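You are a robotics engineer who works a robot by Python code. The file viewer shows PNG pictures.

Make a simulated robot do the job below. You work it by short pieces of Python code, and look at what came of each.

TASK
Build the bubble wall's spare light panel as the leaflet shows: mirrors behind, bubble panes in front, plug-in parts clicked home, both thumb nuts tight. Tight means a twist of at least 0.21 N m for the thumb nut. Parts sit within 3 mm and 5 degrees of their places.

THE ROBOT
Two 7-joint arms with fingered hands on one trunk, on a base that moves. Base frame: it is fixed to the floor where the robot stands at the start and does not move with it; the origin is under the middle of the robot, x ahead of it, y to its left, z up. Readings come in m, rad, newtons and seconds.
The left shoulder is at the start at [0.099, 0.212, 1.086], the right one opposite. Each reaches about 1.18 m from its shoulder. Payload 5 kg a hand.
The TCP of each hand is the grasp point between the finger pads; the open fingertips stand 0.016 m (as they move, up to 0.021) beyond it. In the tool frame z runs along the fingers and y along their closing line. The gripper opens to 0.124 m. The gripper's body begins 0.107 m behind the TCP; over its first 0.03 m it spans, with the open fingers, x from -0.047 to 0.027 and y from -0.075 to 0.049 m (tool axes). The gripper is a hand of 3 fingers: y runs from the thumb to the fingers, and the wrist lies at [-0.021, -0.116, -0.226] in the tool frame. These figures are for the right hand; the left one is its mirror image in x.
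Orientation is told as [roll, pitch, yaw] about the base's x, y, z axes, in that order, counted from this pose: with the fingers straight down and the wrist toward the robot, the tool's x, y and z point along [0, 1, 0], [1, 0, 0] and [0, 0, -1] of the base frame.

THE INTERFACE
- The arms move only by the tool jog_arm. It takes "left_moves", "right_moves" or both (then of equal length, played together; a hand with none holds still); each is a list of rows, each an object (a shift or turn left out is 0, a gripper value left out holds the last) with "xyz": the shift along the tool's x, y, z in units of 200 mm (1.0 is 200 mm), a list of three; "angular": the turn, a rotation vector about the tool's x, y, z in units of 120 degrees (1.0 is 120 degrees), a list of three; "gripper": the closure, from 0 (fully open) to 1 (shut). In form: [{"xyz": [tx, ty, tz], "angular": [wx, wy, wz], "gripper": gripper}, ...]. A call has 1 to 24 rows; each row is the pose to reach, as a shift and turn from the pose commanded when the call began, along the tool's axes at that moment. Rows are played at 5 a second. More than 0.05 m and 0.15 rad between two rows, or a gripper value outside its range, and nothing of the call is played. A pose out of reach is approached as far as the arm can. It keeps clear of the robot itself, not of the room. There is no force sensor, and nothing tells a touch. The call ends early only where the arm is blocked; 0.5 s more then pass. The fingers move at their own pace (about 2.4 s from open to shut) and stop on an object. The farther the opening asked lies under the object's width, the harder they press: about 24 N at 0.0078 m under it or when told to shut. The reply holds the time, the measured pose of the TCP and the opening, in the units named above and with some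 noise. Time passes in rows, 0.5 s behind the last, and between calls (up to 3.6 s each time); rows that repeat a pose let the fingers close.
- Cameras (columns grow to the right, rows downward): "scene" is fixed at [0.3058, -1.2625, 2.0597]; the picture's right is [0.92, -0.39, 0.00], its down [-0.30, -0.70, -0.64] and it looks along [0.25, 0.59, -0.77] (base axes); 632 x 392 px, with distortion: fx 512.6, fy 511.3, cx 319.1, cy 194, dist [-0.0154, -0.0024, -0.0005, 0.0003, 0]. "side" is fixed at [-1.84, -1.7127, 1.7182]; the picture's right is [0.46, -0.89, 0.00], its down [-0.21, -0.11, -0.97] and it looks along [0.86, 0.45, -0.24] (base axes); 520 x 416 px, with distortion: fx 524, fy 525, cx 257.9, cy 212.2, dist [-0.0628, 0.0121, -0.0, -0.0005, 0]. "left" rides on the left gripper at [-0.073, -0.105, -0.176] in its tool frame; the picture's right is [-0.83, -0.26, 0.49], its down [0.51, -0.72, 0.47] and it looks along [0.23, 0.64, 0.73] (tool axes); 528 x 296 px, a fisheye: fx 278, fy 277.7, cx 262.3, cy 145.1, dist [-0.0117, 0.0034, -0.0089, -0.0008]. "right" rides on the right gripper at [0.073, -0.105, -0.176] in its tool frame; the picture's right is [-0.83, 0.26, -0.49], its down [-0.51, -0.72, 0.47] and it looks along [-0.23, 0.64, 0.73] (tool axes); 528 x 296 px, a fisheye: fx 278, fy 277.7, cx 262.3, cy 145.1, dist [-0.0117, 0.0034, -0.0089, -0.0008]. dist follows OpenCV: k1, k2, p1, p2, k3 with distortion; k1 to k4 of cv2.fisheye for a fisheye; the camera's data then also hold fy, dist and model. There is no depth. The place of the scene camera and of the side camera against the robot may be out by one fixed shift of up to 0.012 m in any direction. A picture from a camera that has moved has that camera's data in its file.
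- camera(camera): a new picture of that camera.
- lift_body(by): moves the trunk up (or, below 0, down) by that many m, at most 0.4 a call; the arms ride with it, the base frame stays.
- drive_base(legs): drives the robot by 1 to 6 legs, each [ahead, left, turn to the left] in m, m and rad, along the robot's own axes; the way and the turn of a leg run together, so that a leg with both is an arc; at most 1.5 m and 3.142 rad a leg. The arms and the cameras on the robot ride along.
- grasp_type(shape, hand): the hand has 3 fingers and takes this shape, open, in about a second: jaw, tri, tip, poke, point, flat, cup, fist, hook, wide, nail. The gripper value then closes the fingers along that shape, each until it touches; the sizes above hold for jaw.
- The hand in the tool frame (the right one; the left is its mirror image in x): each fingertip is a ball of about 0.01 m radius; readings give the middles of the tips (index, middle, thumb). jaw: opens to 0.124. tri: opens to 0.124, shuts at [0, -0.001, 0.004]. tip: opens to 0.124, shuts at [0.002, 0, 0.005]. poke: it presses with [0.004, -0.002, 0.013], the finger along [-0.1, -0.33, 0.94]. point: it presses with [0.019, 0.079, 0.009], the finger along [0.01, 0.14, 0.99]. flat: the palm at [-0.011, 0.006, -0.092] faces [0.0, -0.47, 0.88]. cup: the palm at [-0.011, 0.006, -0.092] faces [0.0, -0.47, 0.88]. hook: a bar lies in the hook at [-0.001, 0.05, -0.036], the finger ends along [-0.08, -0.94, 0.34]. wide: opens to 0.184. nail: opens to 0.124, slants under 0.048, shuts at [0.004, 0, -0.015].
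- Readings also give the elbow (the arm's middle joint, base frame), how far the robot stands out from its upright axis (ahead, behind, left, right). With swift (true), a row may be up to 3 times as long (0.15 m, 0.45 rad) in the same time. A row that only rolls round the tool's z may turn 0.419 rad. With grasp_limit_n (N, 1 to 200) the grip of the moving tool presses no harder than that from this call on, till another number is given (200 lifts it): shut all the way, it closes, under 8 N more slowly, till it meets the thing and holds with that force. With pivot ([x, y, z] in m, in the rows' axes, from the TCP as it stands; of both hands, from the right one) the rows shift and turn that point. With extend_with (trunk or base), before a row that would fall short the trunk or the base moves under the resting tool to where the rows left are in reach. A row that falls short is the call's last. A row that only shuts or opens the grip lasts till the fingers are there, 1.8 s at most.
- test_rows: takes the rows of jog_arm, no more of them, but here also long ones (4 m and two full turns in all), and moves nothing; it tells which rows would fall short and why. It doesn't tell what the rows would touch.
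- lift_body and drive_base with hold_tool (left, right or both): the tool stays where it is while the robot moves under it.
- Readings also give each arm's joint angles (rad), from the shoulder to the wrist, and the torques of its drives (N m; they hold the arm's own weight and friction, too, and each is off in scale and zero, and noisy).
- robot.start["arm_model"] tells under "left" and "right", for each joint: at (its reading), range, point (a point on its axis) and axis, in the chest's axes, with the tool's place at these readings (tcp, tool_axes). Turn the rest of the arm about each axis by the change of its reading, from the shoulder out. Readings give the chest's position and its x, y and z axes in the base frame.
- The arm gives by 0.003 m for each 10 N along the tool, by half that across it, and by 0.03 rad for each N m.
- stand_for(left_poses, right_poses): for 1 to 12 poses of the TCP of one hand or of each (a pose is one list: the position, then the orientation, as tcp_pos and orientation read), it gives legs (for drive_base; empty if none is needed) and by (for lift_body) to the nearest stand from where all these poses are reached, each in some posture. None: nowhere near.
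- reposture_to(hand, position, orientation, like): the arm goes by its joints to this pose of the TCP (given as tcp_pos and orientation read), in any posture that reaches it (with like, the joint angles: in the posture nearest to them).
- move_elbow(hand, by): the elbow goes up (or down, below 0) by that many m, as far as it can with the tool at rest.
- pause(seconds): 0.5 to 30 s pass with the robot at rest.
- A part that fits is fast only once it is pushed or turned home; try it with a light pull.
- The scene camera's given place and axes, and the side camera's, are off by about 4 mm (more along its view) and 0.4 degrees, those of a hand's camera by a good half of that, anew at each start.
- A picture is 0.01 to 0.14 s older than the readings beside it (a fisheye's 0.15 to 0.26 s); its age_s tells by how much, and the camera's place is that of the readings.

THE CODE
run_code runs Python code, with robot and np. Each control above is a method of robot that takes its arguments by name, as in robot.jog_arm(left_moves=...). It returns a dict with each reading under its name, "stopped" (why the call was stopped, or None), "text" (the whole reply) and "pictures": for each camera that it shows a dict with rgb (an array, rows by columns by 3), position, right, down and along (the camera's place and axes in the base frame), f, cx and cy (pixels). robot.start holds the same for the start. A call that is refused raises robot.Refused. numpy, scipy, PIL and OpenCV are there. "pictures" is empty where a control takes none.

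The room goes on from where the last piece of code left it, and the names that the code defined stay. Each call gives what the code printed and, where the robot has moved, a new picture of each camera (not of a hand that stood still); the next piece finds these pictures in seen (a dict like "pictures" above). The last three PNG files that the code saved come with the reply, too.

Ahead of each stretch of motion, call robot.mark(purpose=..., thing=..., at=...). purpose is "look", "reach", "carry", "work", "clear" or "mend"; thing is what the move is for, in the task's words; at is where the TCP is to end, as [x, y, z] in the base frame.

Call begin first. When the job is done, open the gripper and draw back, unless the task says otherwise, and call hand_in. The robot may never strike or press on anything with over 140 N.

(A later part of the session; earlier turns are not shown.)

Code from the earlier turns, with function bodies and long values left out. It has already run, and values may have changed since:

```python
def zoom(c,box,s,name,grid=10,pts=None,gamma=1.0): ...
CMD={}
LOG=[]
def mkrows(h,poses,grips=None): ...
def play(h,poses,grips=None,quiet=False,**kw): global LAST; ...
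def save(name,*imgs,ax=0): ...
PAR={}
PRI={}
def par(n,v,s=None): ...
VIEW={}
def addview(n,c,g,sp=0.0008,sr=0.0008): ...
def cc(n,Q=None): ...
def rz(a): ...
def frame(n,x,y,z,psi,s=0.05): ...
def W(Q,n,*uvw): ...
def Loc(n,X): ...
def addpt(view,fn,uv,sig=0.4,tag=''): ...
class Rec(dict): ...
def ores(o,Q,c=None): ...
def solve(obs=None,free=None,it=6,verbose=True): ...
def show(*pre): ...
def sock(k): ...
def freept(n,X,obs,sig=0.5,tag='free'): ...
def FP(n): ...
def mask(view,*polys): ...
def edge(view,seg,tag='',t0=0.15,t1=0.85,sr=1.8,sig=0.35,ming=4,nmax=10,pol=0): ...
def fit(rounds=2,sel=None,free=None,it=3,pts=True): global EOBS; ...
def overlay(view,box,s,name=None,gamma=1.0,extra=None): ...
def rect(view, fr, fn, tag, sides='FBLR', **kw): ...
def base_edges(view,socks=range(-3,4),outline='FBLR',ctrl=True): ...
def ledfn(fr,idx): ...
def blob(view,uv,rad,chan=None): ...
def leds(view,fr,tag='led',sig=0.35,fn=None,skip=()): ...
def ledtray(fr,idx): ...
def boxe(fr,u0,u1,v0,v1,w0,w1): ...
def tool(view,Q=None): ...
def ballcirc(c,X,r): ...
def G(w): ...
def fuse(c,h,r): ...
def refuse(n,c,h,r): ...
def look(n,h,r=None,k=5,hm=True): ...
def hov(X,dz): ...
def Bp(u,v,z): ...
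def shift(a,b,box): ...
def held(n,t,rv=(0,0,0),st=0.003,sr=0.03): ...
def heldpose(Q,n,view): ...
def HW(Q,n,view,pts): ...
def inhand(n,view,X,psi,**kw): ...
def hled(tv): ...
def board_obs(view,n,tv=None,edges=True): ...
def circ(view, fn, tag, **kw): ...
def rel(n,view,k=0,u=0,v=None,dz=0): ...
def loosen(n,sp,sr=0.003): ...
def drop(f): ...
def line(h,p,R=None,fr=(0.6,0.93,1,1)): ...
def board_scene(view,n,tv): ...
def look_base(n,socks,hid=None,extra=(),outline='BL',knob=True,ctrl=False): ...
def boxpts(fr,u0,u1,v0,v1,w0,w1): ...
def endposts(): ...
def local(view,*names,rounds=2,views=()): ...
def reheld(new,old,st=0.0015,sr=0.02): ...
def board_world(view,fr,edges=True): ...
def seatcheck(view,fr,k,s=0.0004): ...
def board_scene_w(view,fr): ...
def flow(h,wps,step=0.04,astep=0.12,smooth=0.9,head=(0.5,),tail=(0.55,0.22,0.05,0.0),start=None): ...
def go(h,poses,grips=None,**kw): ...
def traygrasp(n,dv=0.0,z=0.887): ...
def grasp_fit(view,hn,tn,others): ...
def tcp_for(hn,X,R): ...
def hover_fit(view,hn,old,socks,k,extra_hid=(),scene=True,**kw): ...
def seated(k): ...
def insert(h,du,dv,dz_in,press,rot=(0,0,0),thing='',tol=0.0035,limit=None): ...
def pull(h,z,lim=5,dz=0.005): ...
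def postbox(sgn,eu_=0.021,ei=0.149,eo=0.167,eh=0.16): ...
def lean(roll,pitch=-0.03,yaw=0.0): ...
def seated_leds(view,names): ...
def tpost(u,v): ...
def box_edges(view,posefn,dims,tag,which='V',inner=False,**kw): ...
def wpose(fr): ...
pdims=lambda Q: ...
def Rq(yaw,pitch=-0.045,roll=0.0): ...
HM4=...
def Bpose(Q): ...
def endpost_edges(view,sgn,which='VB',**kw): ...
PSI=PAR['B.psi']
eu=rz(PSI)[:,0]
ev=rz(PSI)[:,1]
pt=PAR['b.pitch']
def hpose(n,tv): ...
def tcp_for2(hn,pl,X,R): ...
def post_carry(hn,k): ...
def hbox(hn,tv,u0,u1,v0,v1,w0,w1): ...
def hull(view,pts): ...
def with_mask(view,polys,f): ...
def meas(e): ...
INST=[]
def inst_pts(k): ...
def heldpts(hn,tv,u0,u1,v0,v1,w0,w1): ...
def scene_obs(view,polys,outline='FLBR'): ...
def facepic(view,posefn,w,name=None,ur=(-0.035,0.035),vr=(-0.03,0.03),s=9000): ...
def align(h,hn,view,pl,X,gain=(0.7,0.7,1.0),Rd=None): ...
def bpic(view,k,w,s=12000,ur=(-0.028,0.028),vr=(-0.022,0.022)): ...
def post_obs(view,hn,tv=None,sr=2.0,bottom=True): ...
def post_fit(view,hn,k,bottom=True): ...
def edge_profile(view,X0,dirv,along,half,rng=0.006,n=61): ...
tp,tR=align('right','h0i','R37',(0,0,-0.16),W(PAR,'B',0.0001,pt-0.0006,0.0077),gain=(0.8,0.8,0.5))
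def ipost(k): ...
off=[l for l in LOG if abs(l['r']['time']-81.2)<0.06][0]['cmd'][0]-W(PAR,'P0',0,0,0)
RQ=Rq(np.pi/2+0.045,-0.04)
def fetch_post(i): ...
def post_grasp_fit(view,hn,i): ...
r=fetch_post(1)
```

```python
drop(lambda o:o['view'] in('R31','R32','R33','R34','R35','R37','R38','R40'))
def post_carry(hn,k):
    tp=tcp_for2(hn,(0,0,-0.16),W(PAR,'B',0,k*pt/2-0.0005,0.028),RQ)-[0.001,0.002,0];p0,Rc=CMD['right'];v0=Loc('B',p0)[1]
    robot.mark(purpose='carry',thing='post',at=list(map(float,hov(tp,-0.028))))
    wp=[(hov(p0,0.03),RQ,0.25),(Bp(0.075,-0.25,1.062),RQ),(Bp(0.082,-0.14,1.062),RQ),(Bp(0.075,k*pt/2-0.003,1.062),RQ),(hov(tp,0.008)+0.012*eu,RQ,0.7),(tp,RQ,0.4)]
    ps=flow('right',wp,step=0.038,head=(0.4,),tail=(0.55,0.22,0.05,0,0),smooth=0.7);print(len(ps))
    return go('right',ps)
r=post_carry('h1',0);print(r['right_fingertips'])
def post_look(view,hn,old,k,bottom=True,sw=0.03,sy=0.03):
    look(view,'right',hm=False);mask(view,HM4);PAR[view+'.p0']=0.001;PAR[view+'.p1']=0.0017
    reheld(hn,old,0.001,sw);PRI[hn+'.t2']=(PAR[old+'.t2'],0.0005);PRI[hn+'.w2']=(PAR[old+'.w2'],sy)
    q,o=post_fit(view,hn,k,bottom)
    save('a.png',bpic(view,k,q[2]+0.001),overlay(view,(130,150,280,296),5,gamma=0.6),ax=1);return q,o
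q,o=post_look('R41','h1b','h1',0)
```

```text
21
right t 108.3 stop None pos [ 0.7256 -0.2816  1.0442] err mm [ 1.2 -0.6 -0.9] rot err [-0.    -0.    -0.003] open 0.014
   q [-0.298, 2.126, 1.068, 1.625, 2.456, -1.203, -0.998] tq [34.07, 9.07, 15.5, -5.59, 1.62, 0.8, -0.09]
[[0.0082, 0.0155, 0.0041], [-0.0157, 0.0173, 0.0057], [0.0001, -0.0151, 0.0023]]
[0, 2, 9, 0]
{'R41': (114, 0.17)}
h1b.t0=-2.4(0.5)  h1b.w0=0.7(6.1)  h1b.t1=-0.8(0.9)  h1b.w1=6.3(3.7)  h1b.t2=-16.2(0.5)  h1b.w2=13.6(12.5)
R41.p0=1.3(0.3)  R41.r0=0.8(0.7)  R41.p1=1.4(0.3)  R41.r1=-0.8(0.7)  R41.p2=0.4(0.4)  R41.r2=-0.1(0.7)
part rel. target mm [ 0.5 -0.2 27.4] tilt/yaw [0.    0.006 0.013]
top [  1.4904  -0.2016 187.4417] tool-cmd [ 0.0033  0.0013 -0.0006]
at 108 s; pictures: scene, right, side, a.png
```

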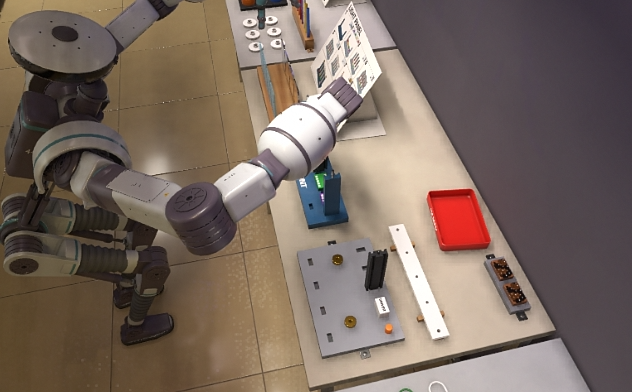

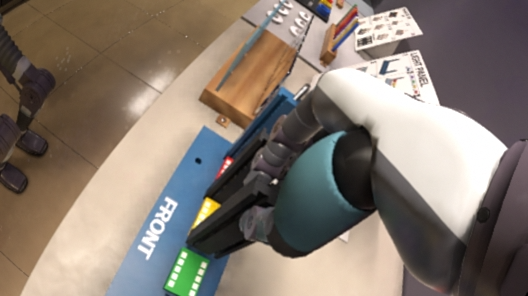

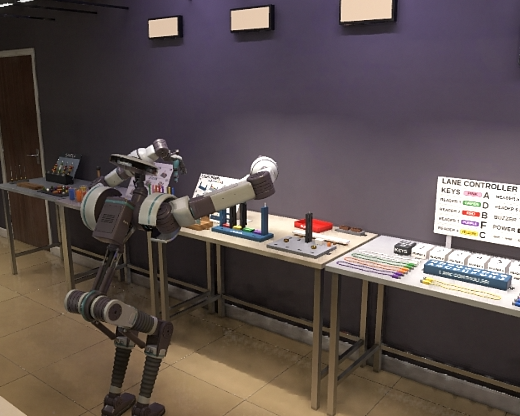

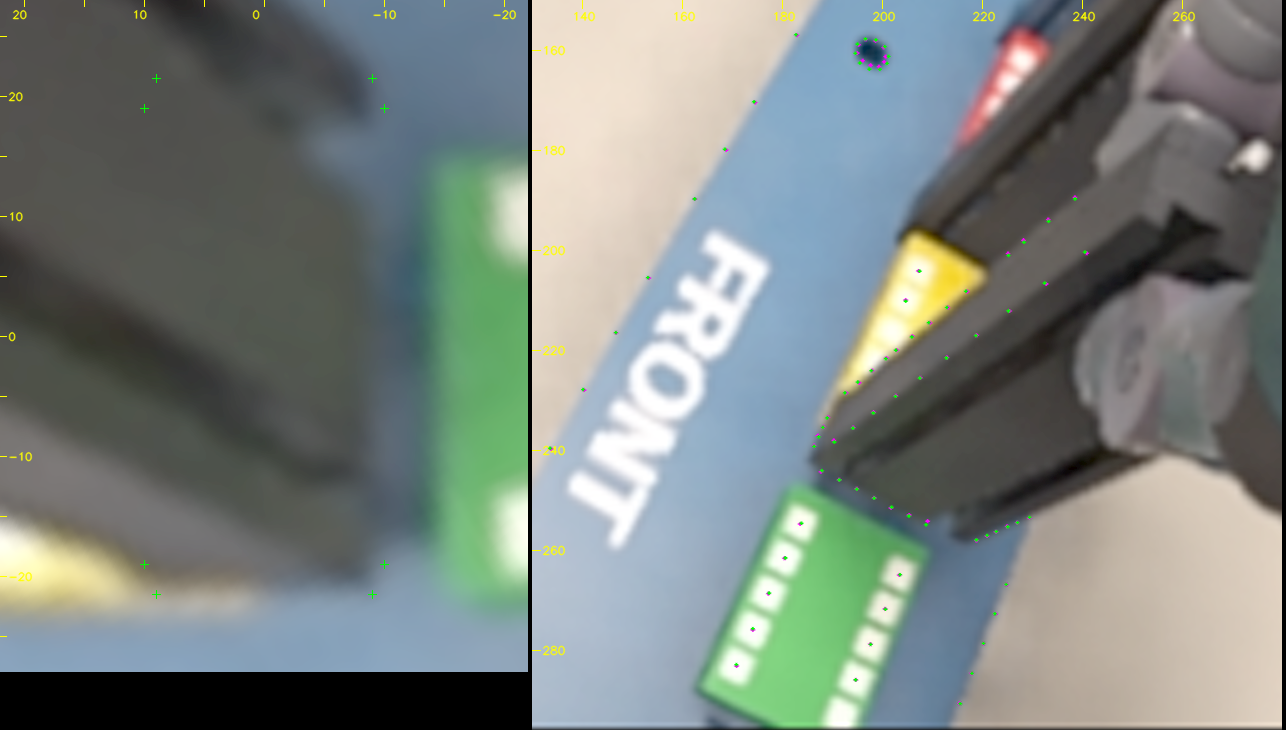

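```python
tp,tR=align('right','h1b','R41',(0,0,-0.16),W(PAR,'B',0.0001,-0.0005,0.0148),gain=(0.7,0.7,0.6))
r=play('right',[(hov(tp,d),tR) for d in(0.008,0.003,0.0005,0,0,0)])
q,o=post_look('R42','h1c','h1b',0,False,0.02,0.008)
```

```text
right t 109.6 stop None pos [ 0.7235 -0.2789  1.0341] err mm [0.2 2.1 1.7] rot err [0.001 0.004 0.005] open 0.014
   q [-0.307, 2.117, 1.061, 1.644, 2.447, -1.183, -1.0] tq [34.3, 9.64, 15.09, -5.85, 1.87, 0.72, -0.15]
[1, 0, 9, 0]
{'R42': (106, 0.21)}
h1c.t0=-2.3(0.5)  h1c.w0=-2.0(6.7)  h1c.t1=-0.8(0.9)  h1c.w1=6.9(3.6)  h1c.t2=-16.2(0.5)  h1c.w2=14.0(7.3)
R42.p0=1.2(0.3)  R42.r0=0.2(0.7)  R42.p1=1.0(0.3)  R42.r1=-0.6(0.7)  R42.p2=-0.3(0.4)  R42.r2=-0.1(0.7)
part rel. target mm [-2.6  0.2 16. ] tilt/yaw [-0.003  0.007  0.013]
top [ -1.5447   0.7279 176.0413] tool-cmd [0.0016 0.0029 0.0007]
at 110 s; pictures: scene, right, side, a.png
```

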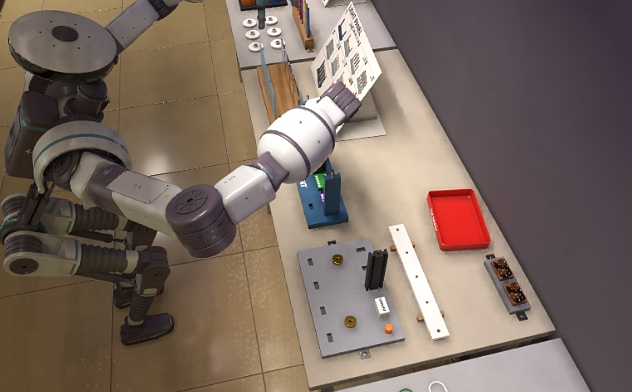

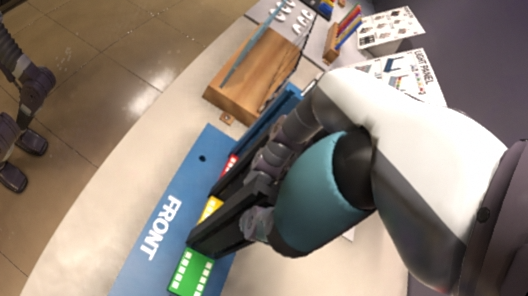

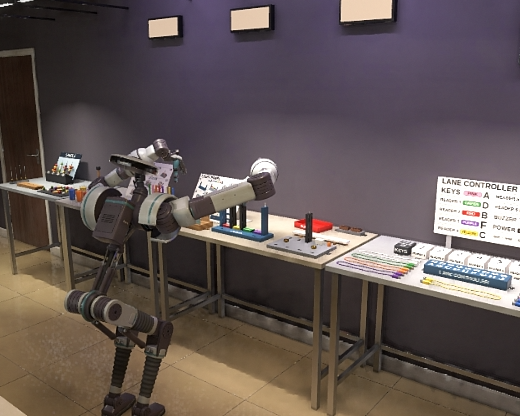

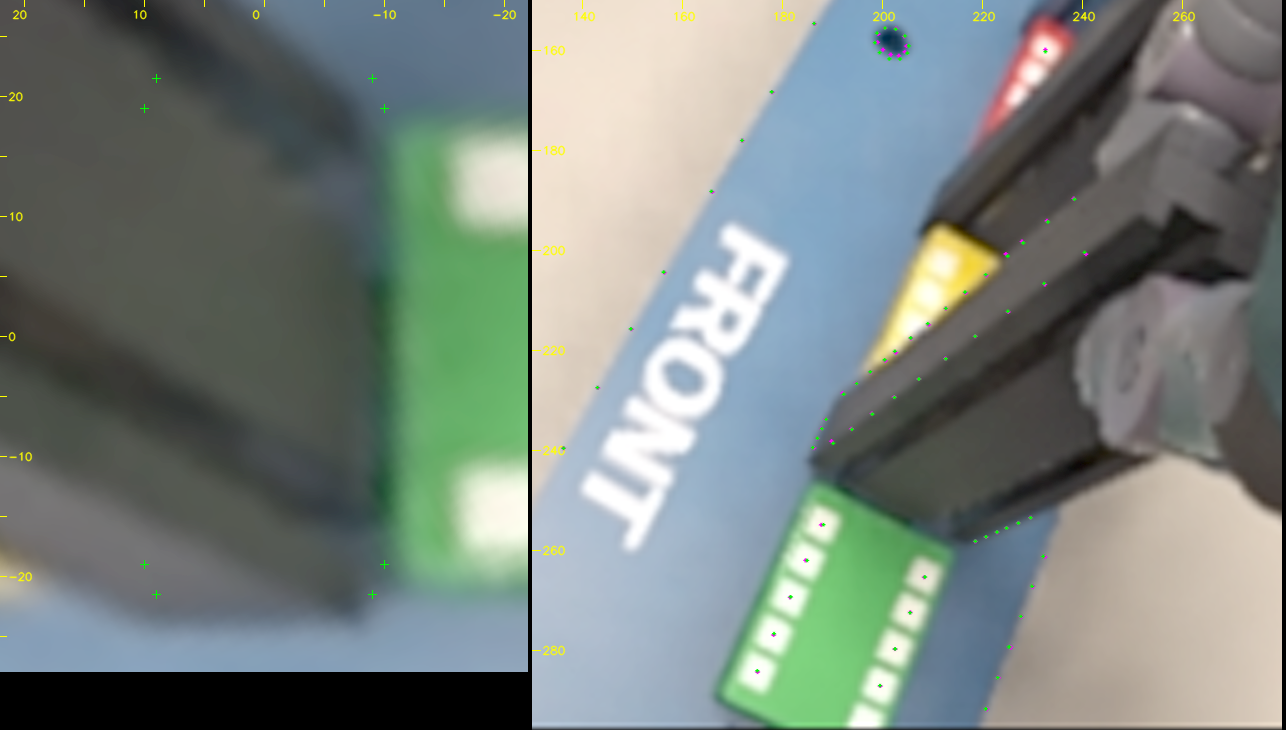

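```python
p0,Rc=CMD['right'];pc=p0+0.0024*eu-0.0007*ev
r=play('right',[(hov(pc,d),Rc) for d in(-0.0005,-0.0012,-0.0012,-0.0012)])
q,o=post_look('R43','h1d','h1b',0,False,0.02,0.008)
```

```text
right t 110.7 stop None pos [ 0.7274 -0.2817  1.0323] err mm [1.9 0.5 1.1] rot err [-0.     0.001 -0.001] open 0.0141
   q [-0.307, 2.115, 1.059, 1.642, 2.442, -1.178, -1.0] tq [34.86, 9.71, 15.37, -4.47, 1.59, 0.77, -0.13]
[0, 2, 9, 0]
{'R43': (107, 0.2)}
h1d.t0=-2.4(0.5)  h1d.w0=-1.2(6.7)  h1d.t1=-0.8(0.9)  h1d.w1=7.2(3.6)  h1d.t2=-16.2(0.5)  h1d.w2=13.5(7.3)
R43.p0=-0.0(0.3)  R43.r0=0.7(0.7)  R43.p1=1.3(0.3)  R43.r1=0.0(0.7)  R43.p2=0.2(0.4)  R43.r2=0.1(0.7)
part rel. target mm [ 0.2 -1.1 14.2] tilt/yaw [-0.004  0.004  0.006]
top [  0.813   -0.4767 174.2213] tool-cmd [0.0014 0.0023 0.0001]
at 111 s; pictures: scene, side, a.png
```

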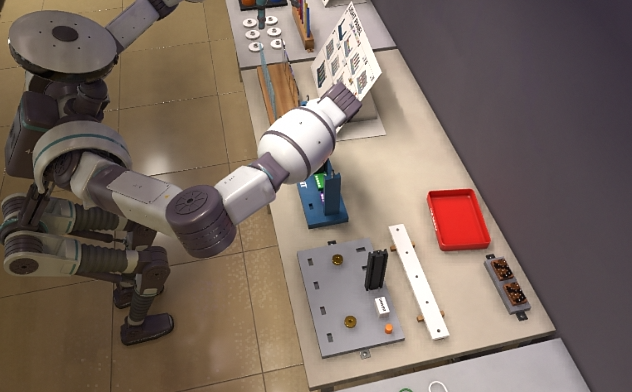

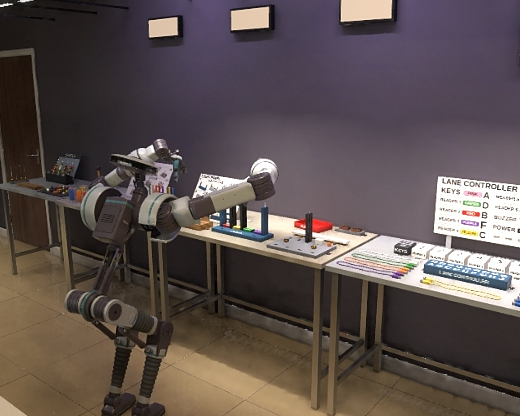

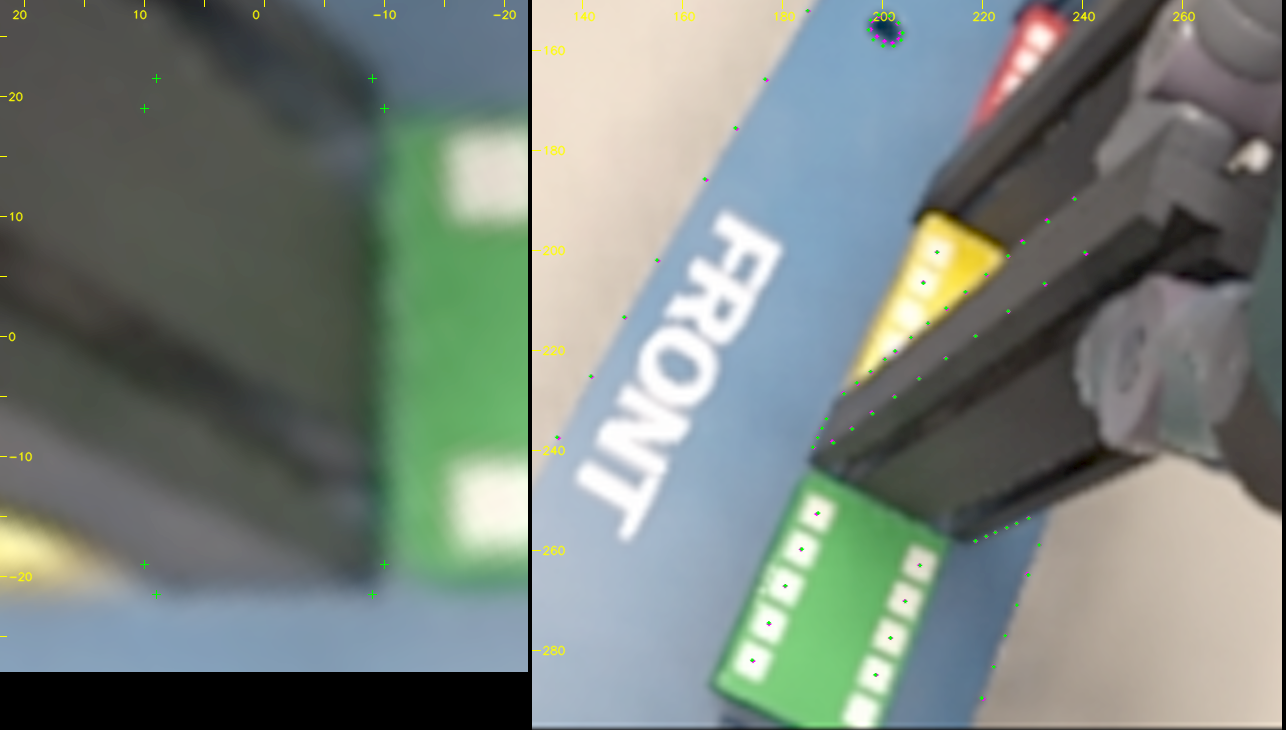

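```python
def post_in(du,dv,h):
    p0,Rc=CMD['right'];pc=p0+du*eu+dv*ev
    r=play('right',[(hov(pc,d),Rc) for d in(-0.0005,-0.002,-0.004,-0.006,-0.007,-0.007)])
    if r['right_tcp_pos'][2]-CMD['right'][0][2]>0.003: print('NOT IN');return False
    tp=CMD['right'][0].copy();robot.mark(purpose='work',thing='post',at=list(map(float,hov(tp,0.007-h))))
    r=play('right',[(hov(tp,d),Rc) for d in(-0.003,-0.007,-0.012,-0.017,-0.021,-0.021,-0.021)]);return True
ok=post_in(0.0,0.0004,0.0142)
q,o=post_look('R44','h1e','h1b',0,False,0.02,0.008)
save('b.png',overlay('R44',(180,165,290,265),7,gamma=0.6,extra=ipost(0)))
```

```text
right t 112.0 stop None pos [ 0.7247 -0.2817  1.0241] err mm [-0.9  0.1 -0.1] rot err [0.    0.    0.002] open 0.014
   q [-0.312, 2.112, 1.056, 1.651, 2.438, -1.168, -1.002] tq [34.29, 9.65, 15.78, -4.85, 1.39, 0.98, -0.1]
right t 113.5 stop None pos [ 0.7247 -0.2824  1.0155] err mm [-0.9 -0.6 12.3] rot err [-0.002 -0.007 -0.   ] open 0.016
   q [-0.325, 2.107, 1.051, 1.658, 2.431, -1.148, -1.014] tq [17.84, 10.52, 5.39, 0.81, -1.45, 0.6, -0.38]
[0, 1, 7, 0]
{'R44': (100, 0.15)}
h1e.t0=-2.6(0.5)  h1e.w0=7.4(6.8)  h1e.t1=-0.8(0.9)  h1e.w1=5.4(3.6)  h1e.t2=-16.2(0.5)  h1e.w2=13.8(7.3)
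R44.p0=1.3(0.3)  R44.r0=0.9(0.7)  R44.p1=1.9(0.3)  R44.r1=-0.7(0.7)  R44.p2=0.3(0.4)  R44.r2=-0.0(0.7)
part rel. target mm [ 0.2 -0.1 -1.6] tilt/yaw [ 0.007 -0.006  0.007]
top [ -0.8826  -1.3016 158.4336] tool-cmd [-0.0006  0.0015  0.0122]
at 114 s; pictures: scene, right, side, a.png, b.png
```

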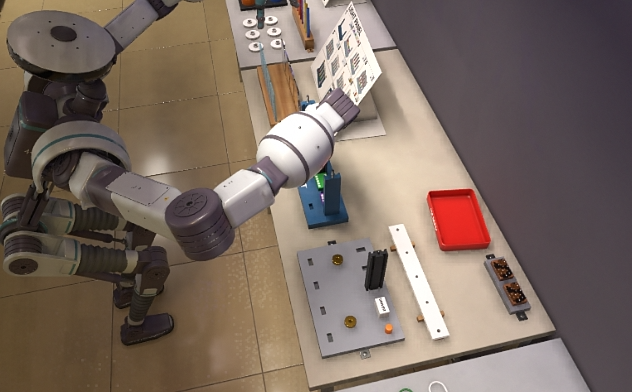

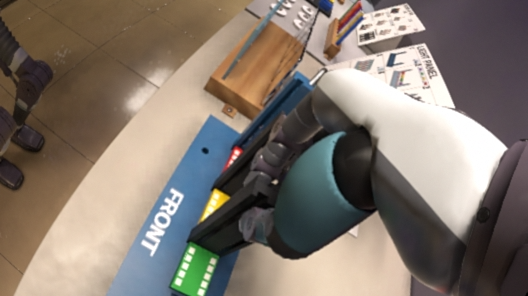

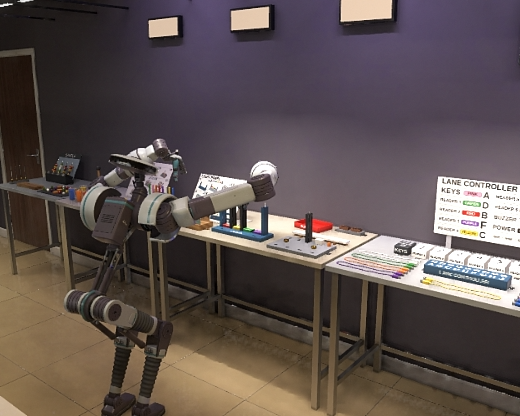

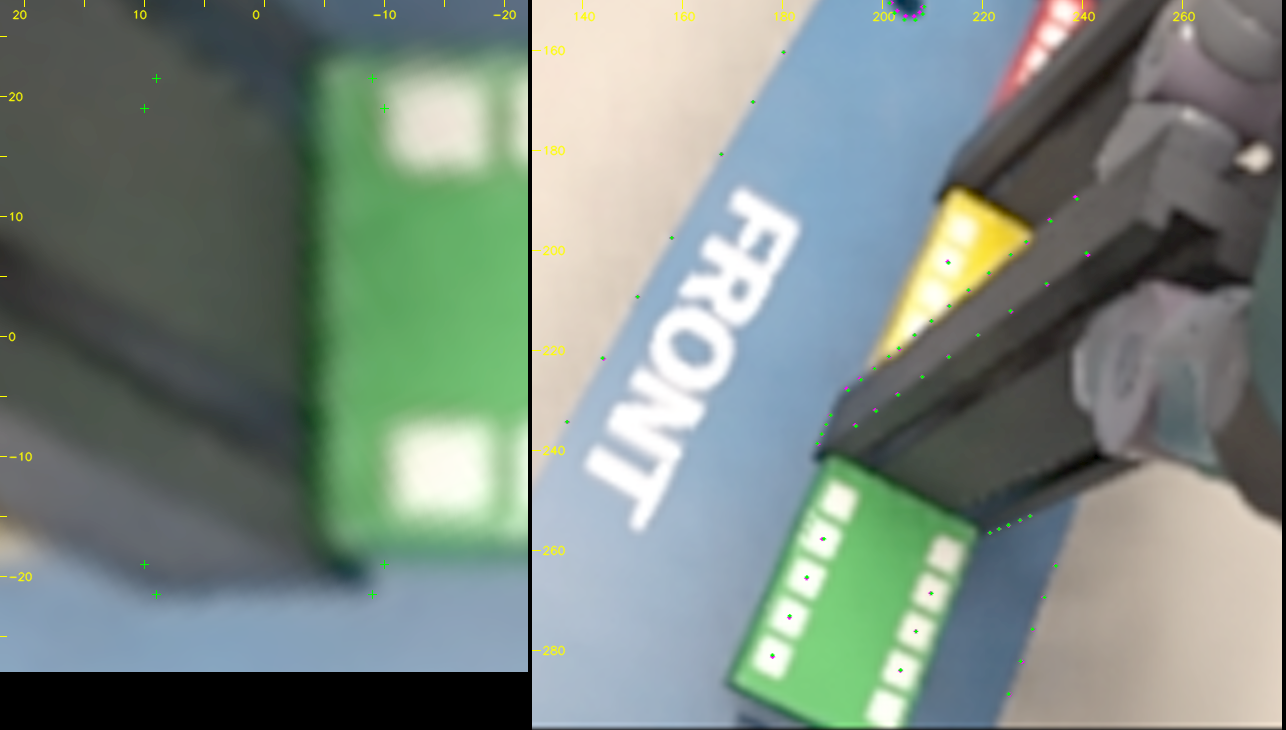

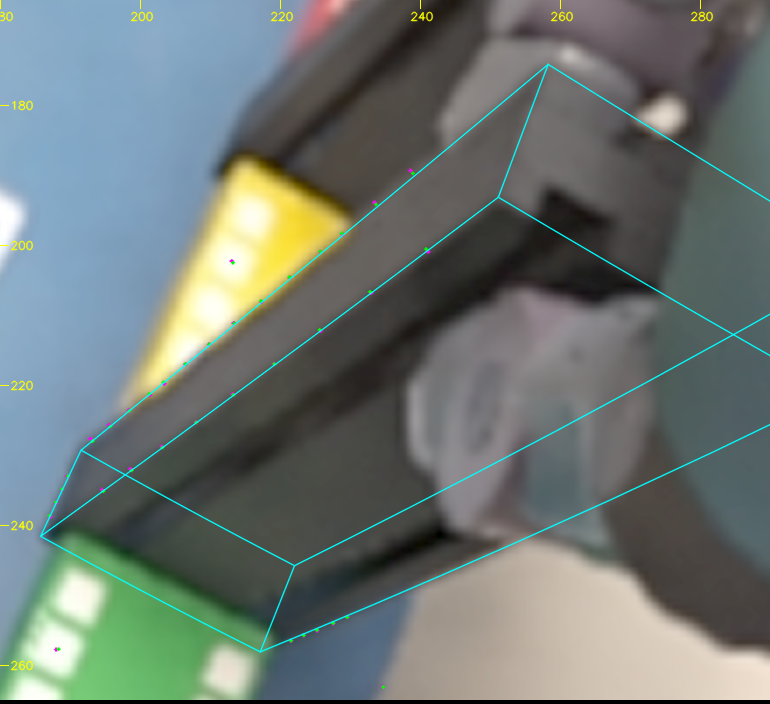

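```python
def post_pull(view,k):
    r=pull('right',1.0155,5,0.007)
    look(view,'right',hm=False);mask(view,HM4);PAR[view+'.p0']=0.001;PAR[view+'.p1']=0.0017
    scene_obs(view,[HM4,hull(view,inst_pts(k))]);local(view);print(tool(view)[0])
    save('a.png',overlay(view,(180,165,290,265),7,gamma=0.6,extra=ipost(k)))
post_pull('R45',0)
g=W(PAR,'P2',0,0,0)+off
r=robot.test_rows(right_moves=mkrows('right',[(hov(CMD['right'][0],0.07),RQ),(hov(g,0.07),RQ),(g,RQ)]));print(r['text'])
```

```text
right t 114.9 stop None pos [ 0.7254 -0.283   1.0215] err mm [-0.2 -1.2 -1. ] rot err [-0.003 -0.     0.   ] open 0.0149
   q [-0.344, 2.103, 1.086, 1.651, 2.419, -1.173, -0.997] tq [37.89, 9.56, 18.48, -7.31, 1.79, 1.38, 0.01]
{'R45': (75, 0.31)}
[ 0.7259 -0.2811  1.0208]
every row is in reach
right fingertips at the last pose, as now bent (base frame): [[0.692, -0.681, 1.007], [0.717, -0.685, 1.007], [0.695, -0.716, 1.008]]
at 115 s; pictures: scene, right, side, a.png
```

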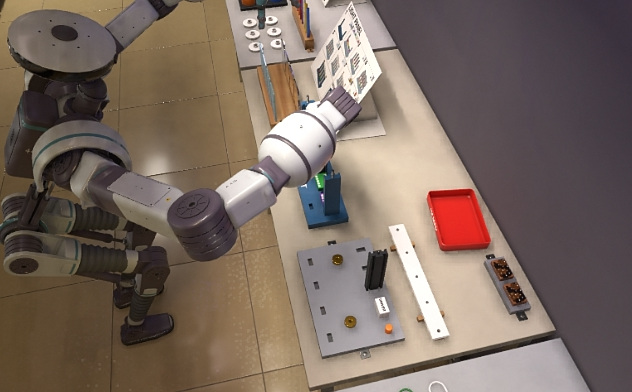

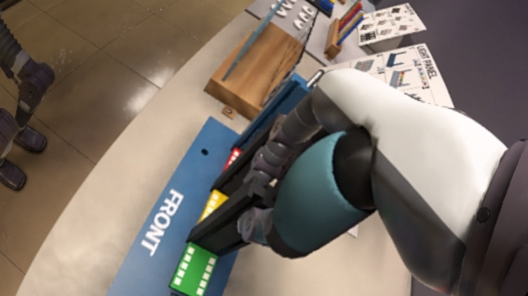

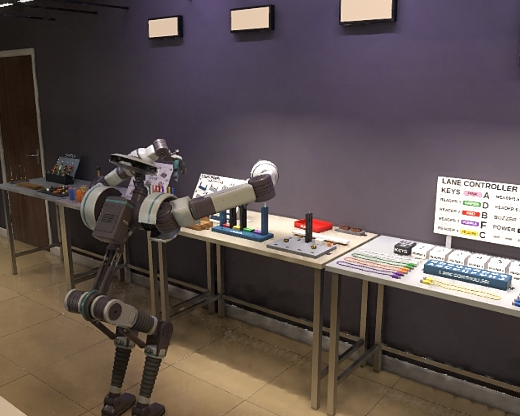

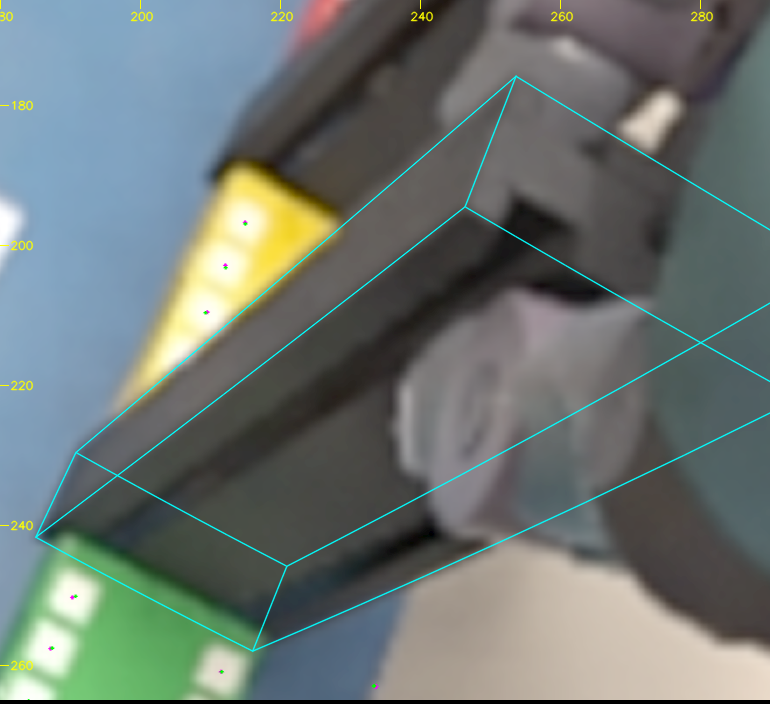

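```python
INST.append(0);drop(lambda o:o['view'] in('R41','R42','R43','R44'))
r=fetch_post(2);print(r['right_fingertips'])
look('R46','right',hm=False)
zoom(VIEW['R46'],(120,60,330,296),4,'a.png',gamma=0.6);
```

```text
19
right t 121.3 stop None pos [ 0.6987 -0.7     1.0116] err mm [ 0.  -0.3 -0.2] rot err [0.004 0.004 0.001] open 0.0132
   q [-0.428, 2.005, 1.035, 0.808, 2.45, -1.801, -1.695] tq [31.64, 13.62, 11.46, -1.41, 1.6, 0.05, -0.15]
[[0.0083, 0.0159, 0.0045], [-0.0159, 0.0172, 0.0032], [0.0003, -0.0149, 0.0027]]
at 121 s; pictures: scene, right, side, a.png
```

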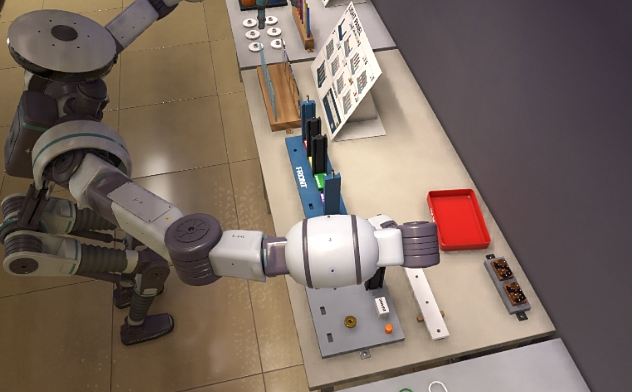

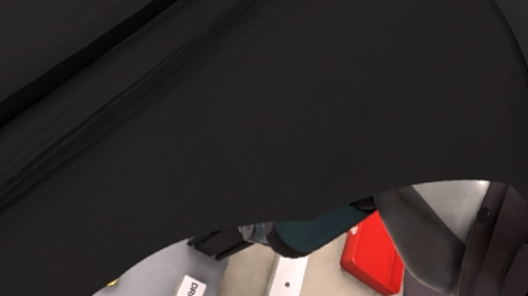

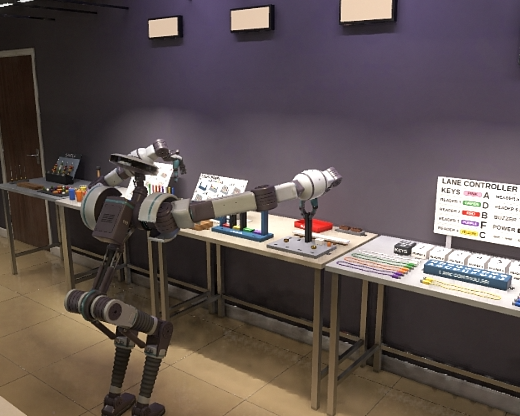

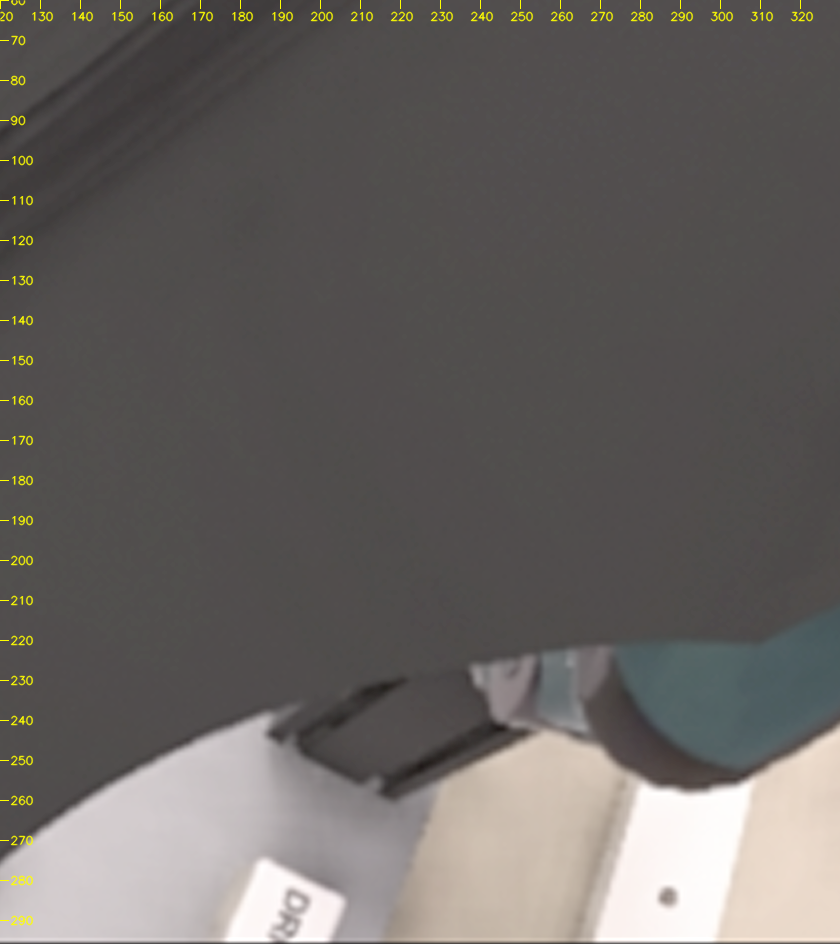

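```python
inhand('h2','R46',W(PAR,'P2',0,0,0)-[0.0007,0.001,0],PSI,st=0.0015,sr=0.015);show('h2')
def post_carry(hn,k,hh=0.028):
    tp=tcp_for2(hn,(0,0,-0.16),W(PAR,'B',0,k*pt/2-0.0005,hh),RQ)-[0.001,0.002,0];p0,Rc=CMD['right'];v0=Loc('B',p0)[1]
    robot.mark(purpose='carry',thing='post',at=list(map(float,hov(tp,-hh))))
    wp=[(hov(p0,0.03),RQ,0.25),(Bp(0.075,-0.27,1.062),RQ),(Bp(0.085,-0.15,1.062),RQ),(Bp(0.075,k*pt/2+0.003,1.062),RQ),(hov(tp,0.016)+0.004*eu,RQ,0.6),(tp,RQ,0.25)]
    ps=flow('right',wp,step=0.04,head=(0.4,),tail=(0.55,0.22,0.05,0,0),smooth=0.7);print(len(ps))
    return go('right',ps)
r=post_carry('h2',-2,0.024);print(r['right_fingertips'])
q,o=post_look('R47','h2b','h2',-2)
```

```text
h2.t0=-3.8(0.0)  h2.w0=0.0(0.0)  h2.t1=-0.9(0.0)  h2.w1=0.0(0.0)  h2.t2=-16.0(0.0)  h2.w2=0.0(0.0)
22
right t 125.8 stop None pos [ 0.7093 -0.3564  1.0428] err mm [-0.   1.3  1.5] rot err [0.004 0.004 0.001] open 0.0122
   q [-0.3, 2.021, 1.075, 1.59, 2.433, -1.309, -1.079] tq [33.16, 11.35, 15.52, -5.48, 1.79, 0.68, 0.02]
[[0.0078, 0.0151, 0.0044], [-0.0149, 0.0158, 0.0048], [0.0011, -0.0151, 0.0037]]
[0, 0, 0, 6]
{'R47': (104, 0.27)}
h2b.t0=-2.3(0.5)  h2b.w0=-7.9(6.2)  h2b.t1=-0.4(0.9)  h2b.w1=5.6(3.9)  h2b.t2=-16.0(0.5)  h2b.w2=-34.9(12.9)
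R47.p0=1.2(0.3)  R47.r0=0.2(0.7)  R47.p1=0.9(0.3)  R47.r1=-0.7(0.7)  R47.p2=0.0(0.4)  R47.r2=0.0(0.7)
part rel. target mm [-1.9 -0.6 24.8] tilt/yaw [-0.008  0.004 -0.035]
top [ -1.2926   0.6432 184.7701] tool-cmd [0.0018 0.0022 0.0007]
at 126 s; pictures: scene, right, side, a.png
```

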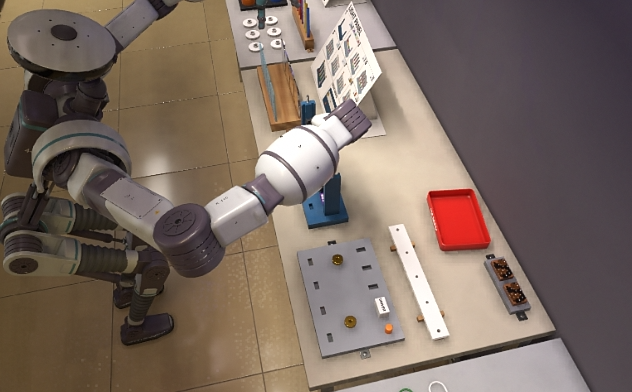

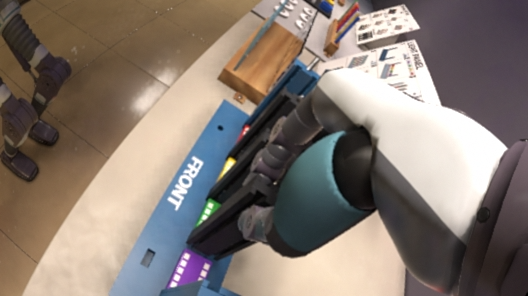

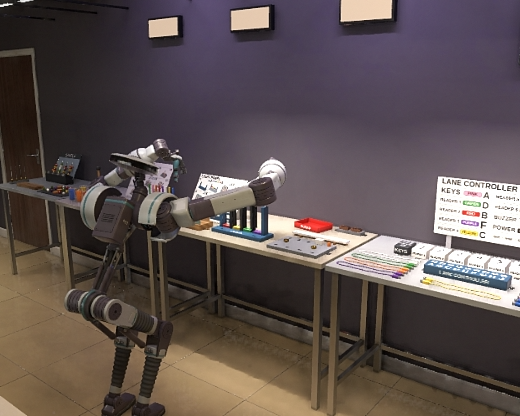

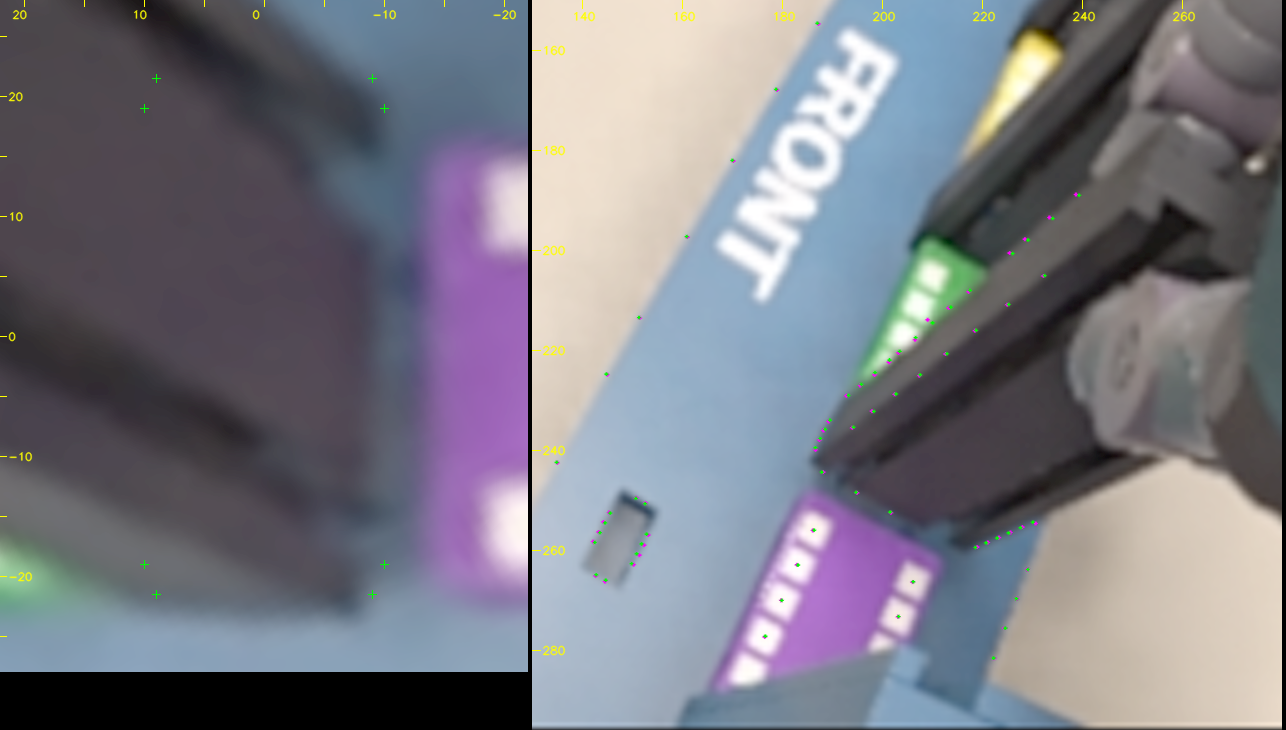

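```python
tp,tR=align('right','h2b','R47',(0,0,-0.16),W(PAR,'B',0.0001,-pt-0.0006,0.0146),gain=(0.7,0.7,1.15))
r=play('right',[(hov(tp,d),tR) for d in(0.006,0.002,0.0004,0,0,0)])
PAR['h2b.w2']=-0.042
q,o=post_look('R48','h2c','h2b',-2,False,0.02,0.008)
```

```text
right t 127.1 stop None pos [ 0.7122 -0.3585  1.0306] err mm [ 1.4  0.4 -0.6] rot err [-0.     0.     0.001] open 0.0122
   q [-0.323, 2.025, 1.077, 1.581, 2.442, -1.314, -1.131] tq [33.69, 10.54, 14.86, -4.66, 1.51, 0.66, -0.15]
[0, 0, 0, 5]
{'R48': (88, 0.17)}
h2c.t0=-2.0(0.5)  h2c.w0=-7.9(7.0)  h2c.t1=-0.3(0.9)  h2c.w1=2.1(3.4)  h2c.t2=-16.0(0.5)  h2c.w2=-40.7(7.3)
R48.p0=1.5(0.3)  R48.r0=0.6(0.7)  R48.p1=1.4(0.3)  R48.r1=-0.9(0.7)  R48.p2=0.3(0.4)  R48.r2=-0.1(0.7)
part rel. target mm [ 1.7 -1.  13.6] tilt/yaw [-0.004 -0.006 -0.002]
top [  0.8028  -0.343  173.5995] tool-cmd [ 0.0025  0.0019 -0.0003]
at 127 s; pictures: scene, right, side, a.png
```

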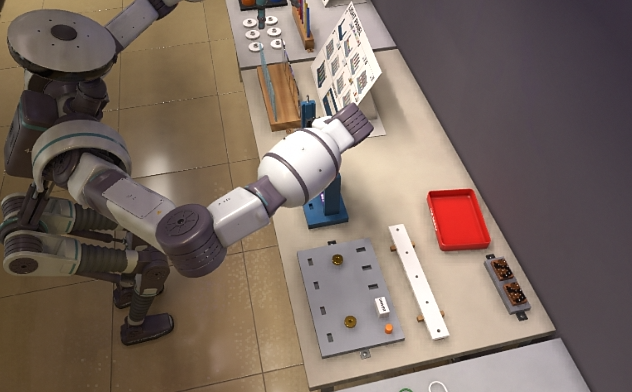

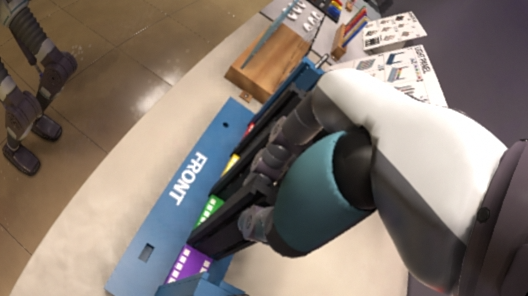

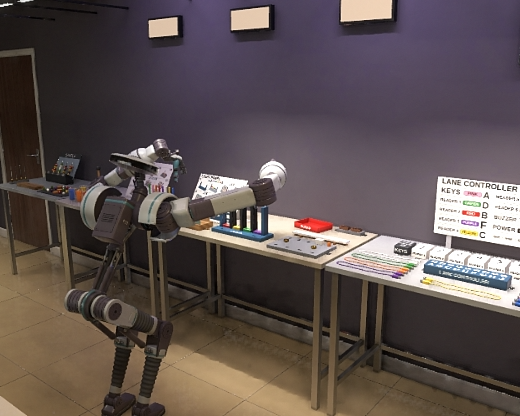

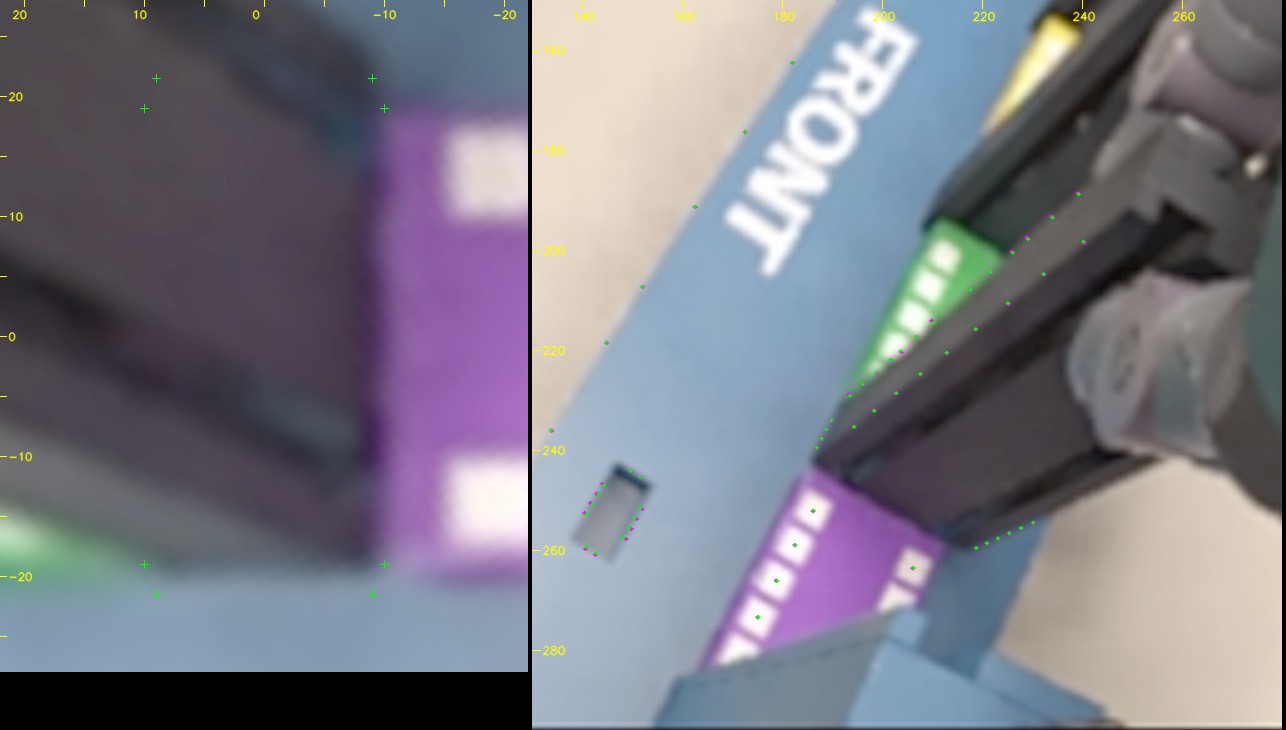

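```python
def post_in(du,dv,h):
    p0,Rc=CMD['right'];pc=p0+du*eu+dv*ev
    r=play('right',[(hov(pc,d),Rc) for d in(0,-0.0005,-0.002,-0.004,-0.006,-0.0065,-0.0065)])
    if r['right_tcp_pos'][2]-CMD['right'][0][2]>0.003: print('NOT IN');return False
    tp=CMD['right'][0].copy();robot.mark(purpose='work',thing='post',at=list(map(float,hov(tp,0.007-h))))
    r=play('right',[(hov(tp,d),Rc) for d in(-0.003,-0.007,-0.012,-0.017,-0.021,-0.021,-0.021)]);return True
ok=post_in(-0.0012,0.0004,0.0136)
q,o=post_look('R49','h2e','h2b',-2,False,0.02,0.008)
save('b.png',overlay('R49',(180,165,290,265),7,gamma=0.6,extra=ipost(-2)))
```

```text
right t 128.9 stop None pos [ 0.7081 -0.3586  1.0231] err mm [-1.6 -0.3 -1.6] rot err [-0.001 -0.002  0.001] open 0.012
   q [-0.326, 2.016, 1.072, 1.595, 2.436, -1.302, -1.133] tq [33.2, 11.32, 16.64, -3.7, 1.93, 0.57, -0.09]
right t 130.3 stop None pos [ 0.7092 -0.3575  1.0159] err mm [-0.5  0.8 12.2] rot err [ 0.002 -0.011 -0.002] open 0.0125
   q [-0.337, 2.014, 1.068, 1.599, 2.435, -1.285, -1.143] tq [19.5, 10.69, 7.29, 1.35, -0.77, 0.3, -0.36]
[0, 0, 0, 3]
{'R49': (85, 0.25)}
h2e.t0=-2.2(0.5)  h2e.w0=-10.2(7.1)  h2e.t1=-0.5(0.9)  h2e.w1=7.0(3.4)  h2e.t2=-16.0(0.5)  h2e.w2=-40.9(7.3)
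R49.p0=1.3(0.3)  R49.r0=0.7(0.7)  R49.p1=1.6(0.3)  R49.r1=-0.7(0.7)  R49.p2=0.3(0.4)  R49.r2=0.0(0.7)
part rel. target mm [-0.1 -0.3 -1. ] tilt/yaw [-0.003 -0.01  -0.004]
top [ -1.651    0.2239 158.975 ] tool-cmd [0.0013 0.0025 0.0126]
at 130 s; pictures: scene, right, side, a.png, b.png
```

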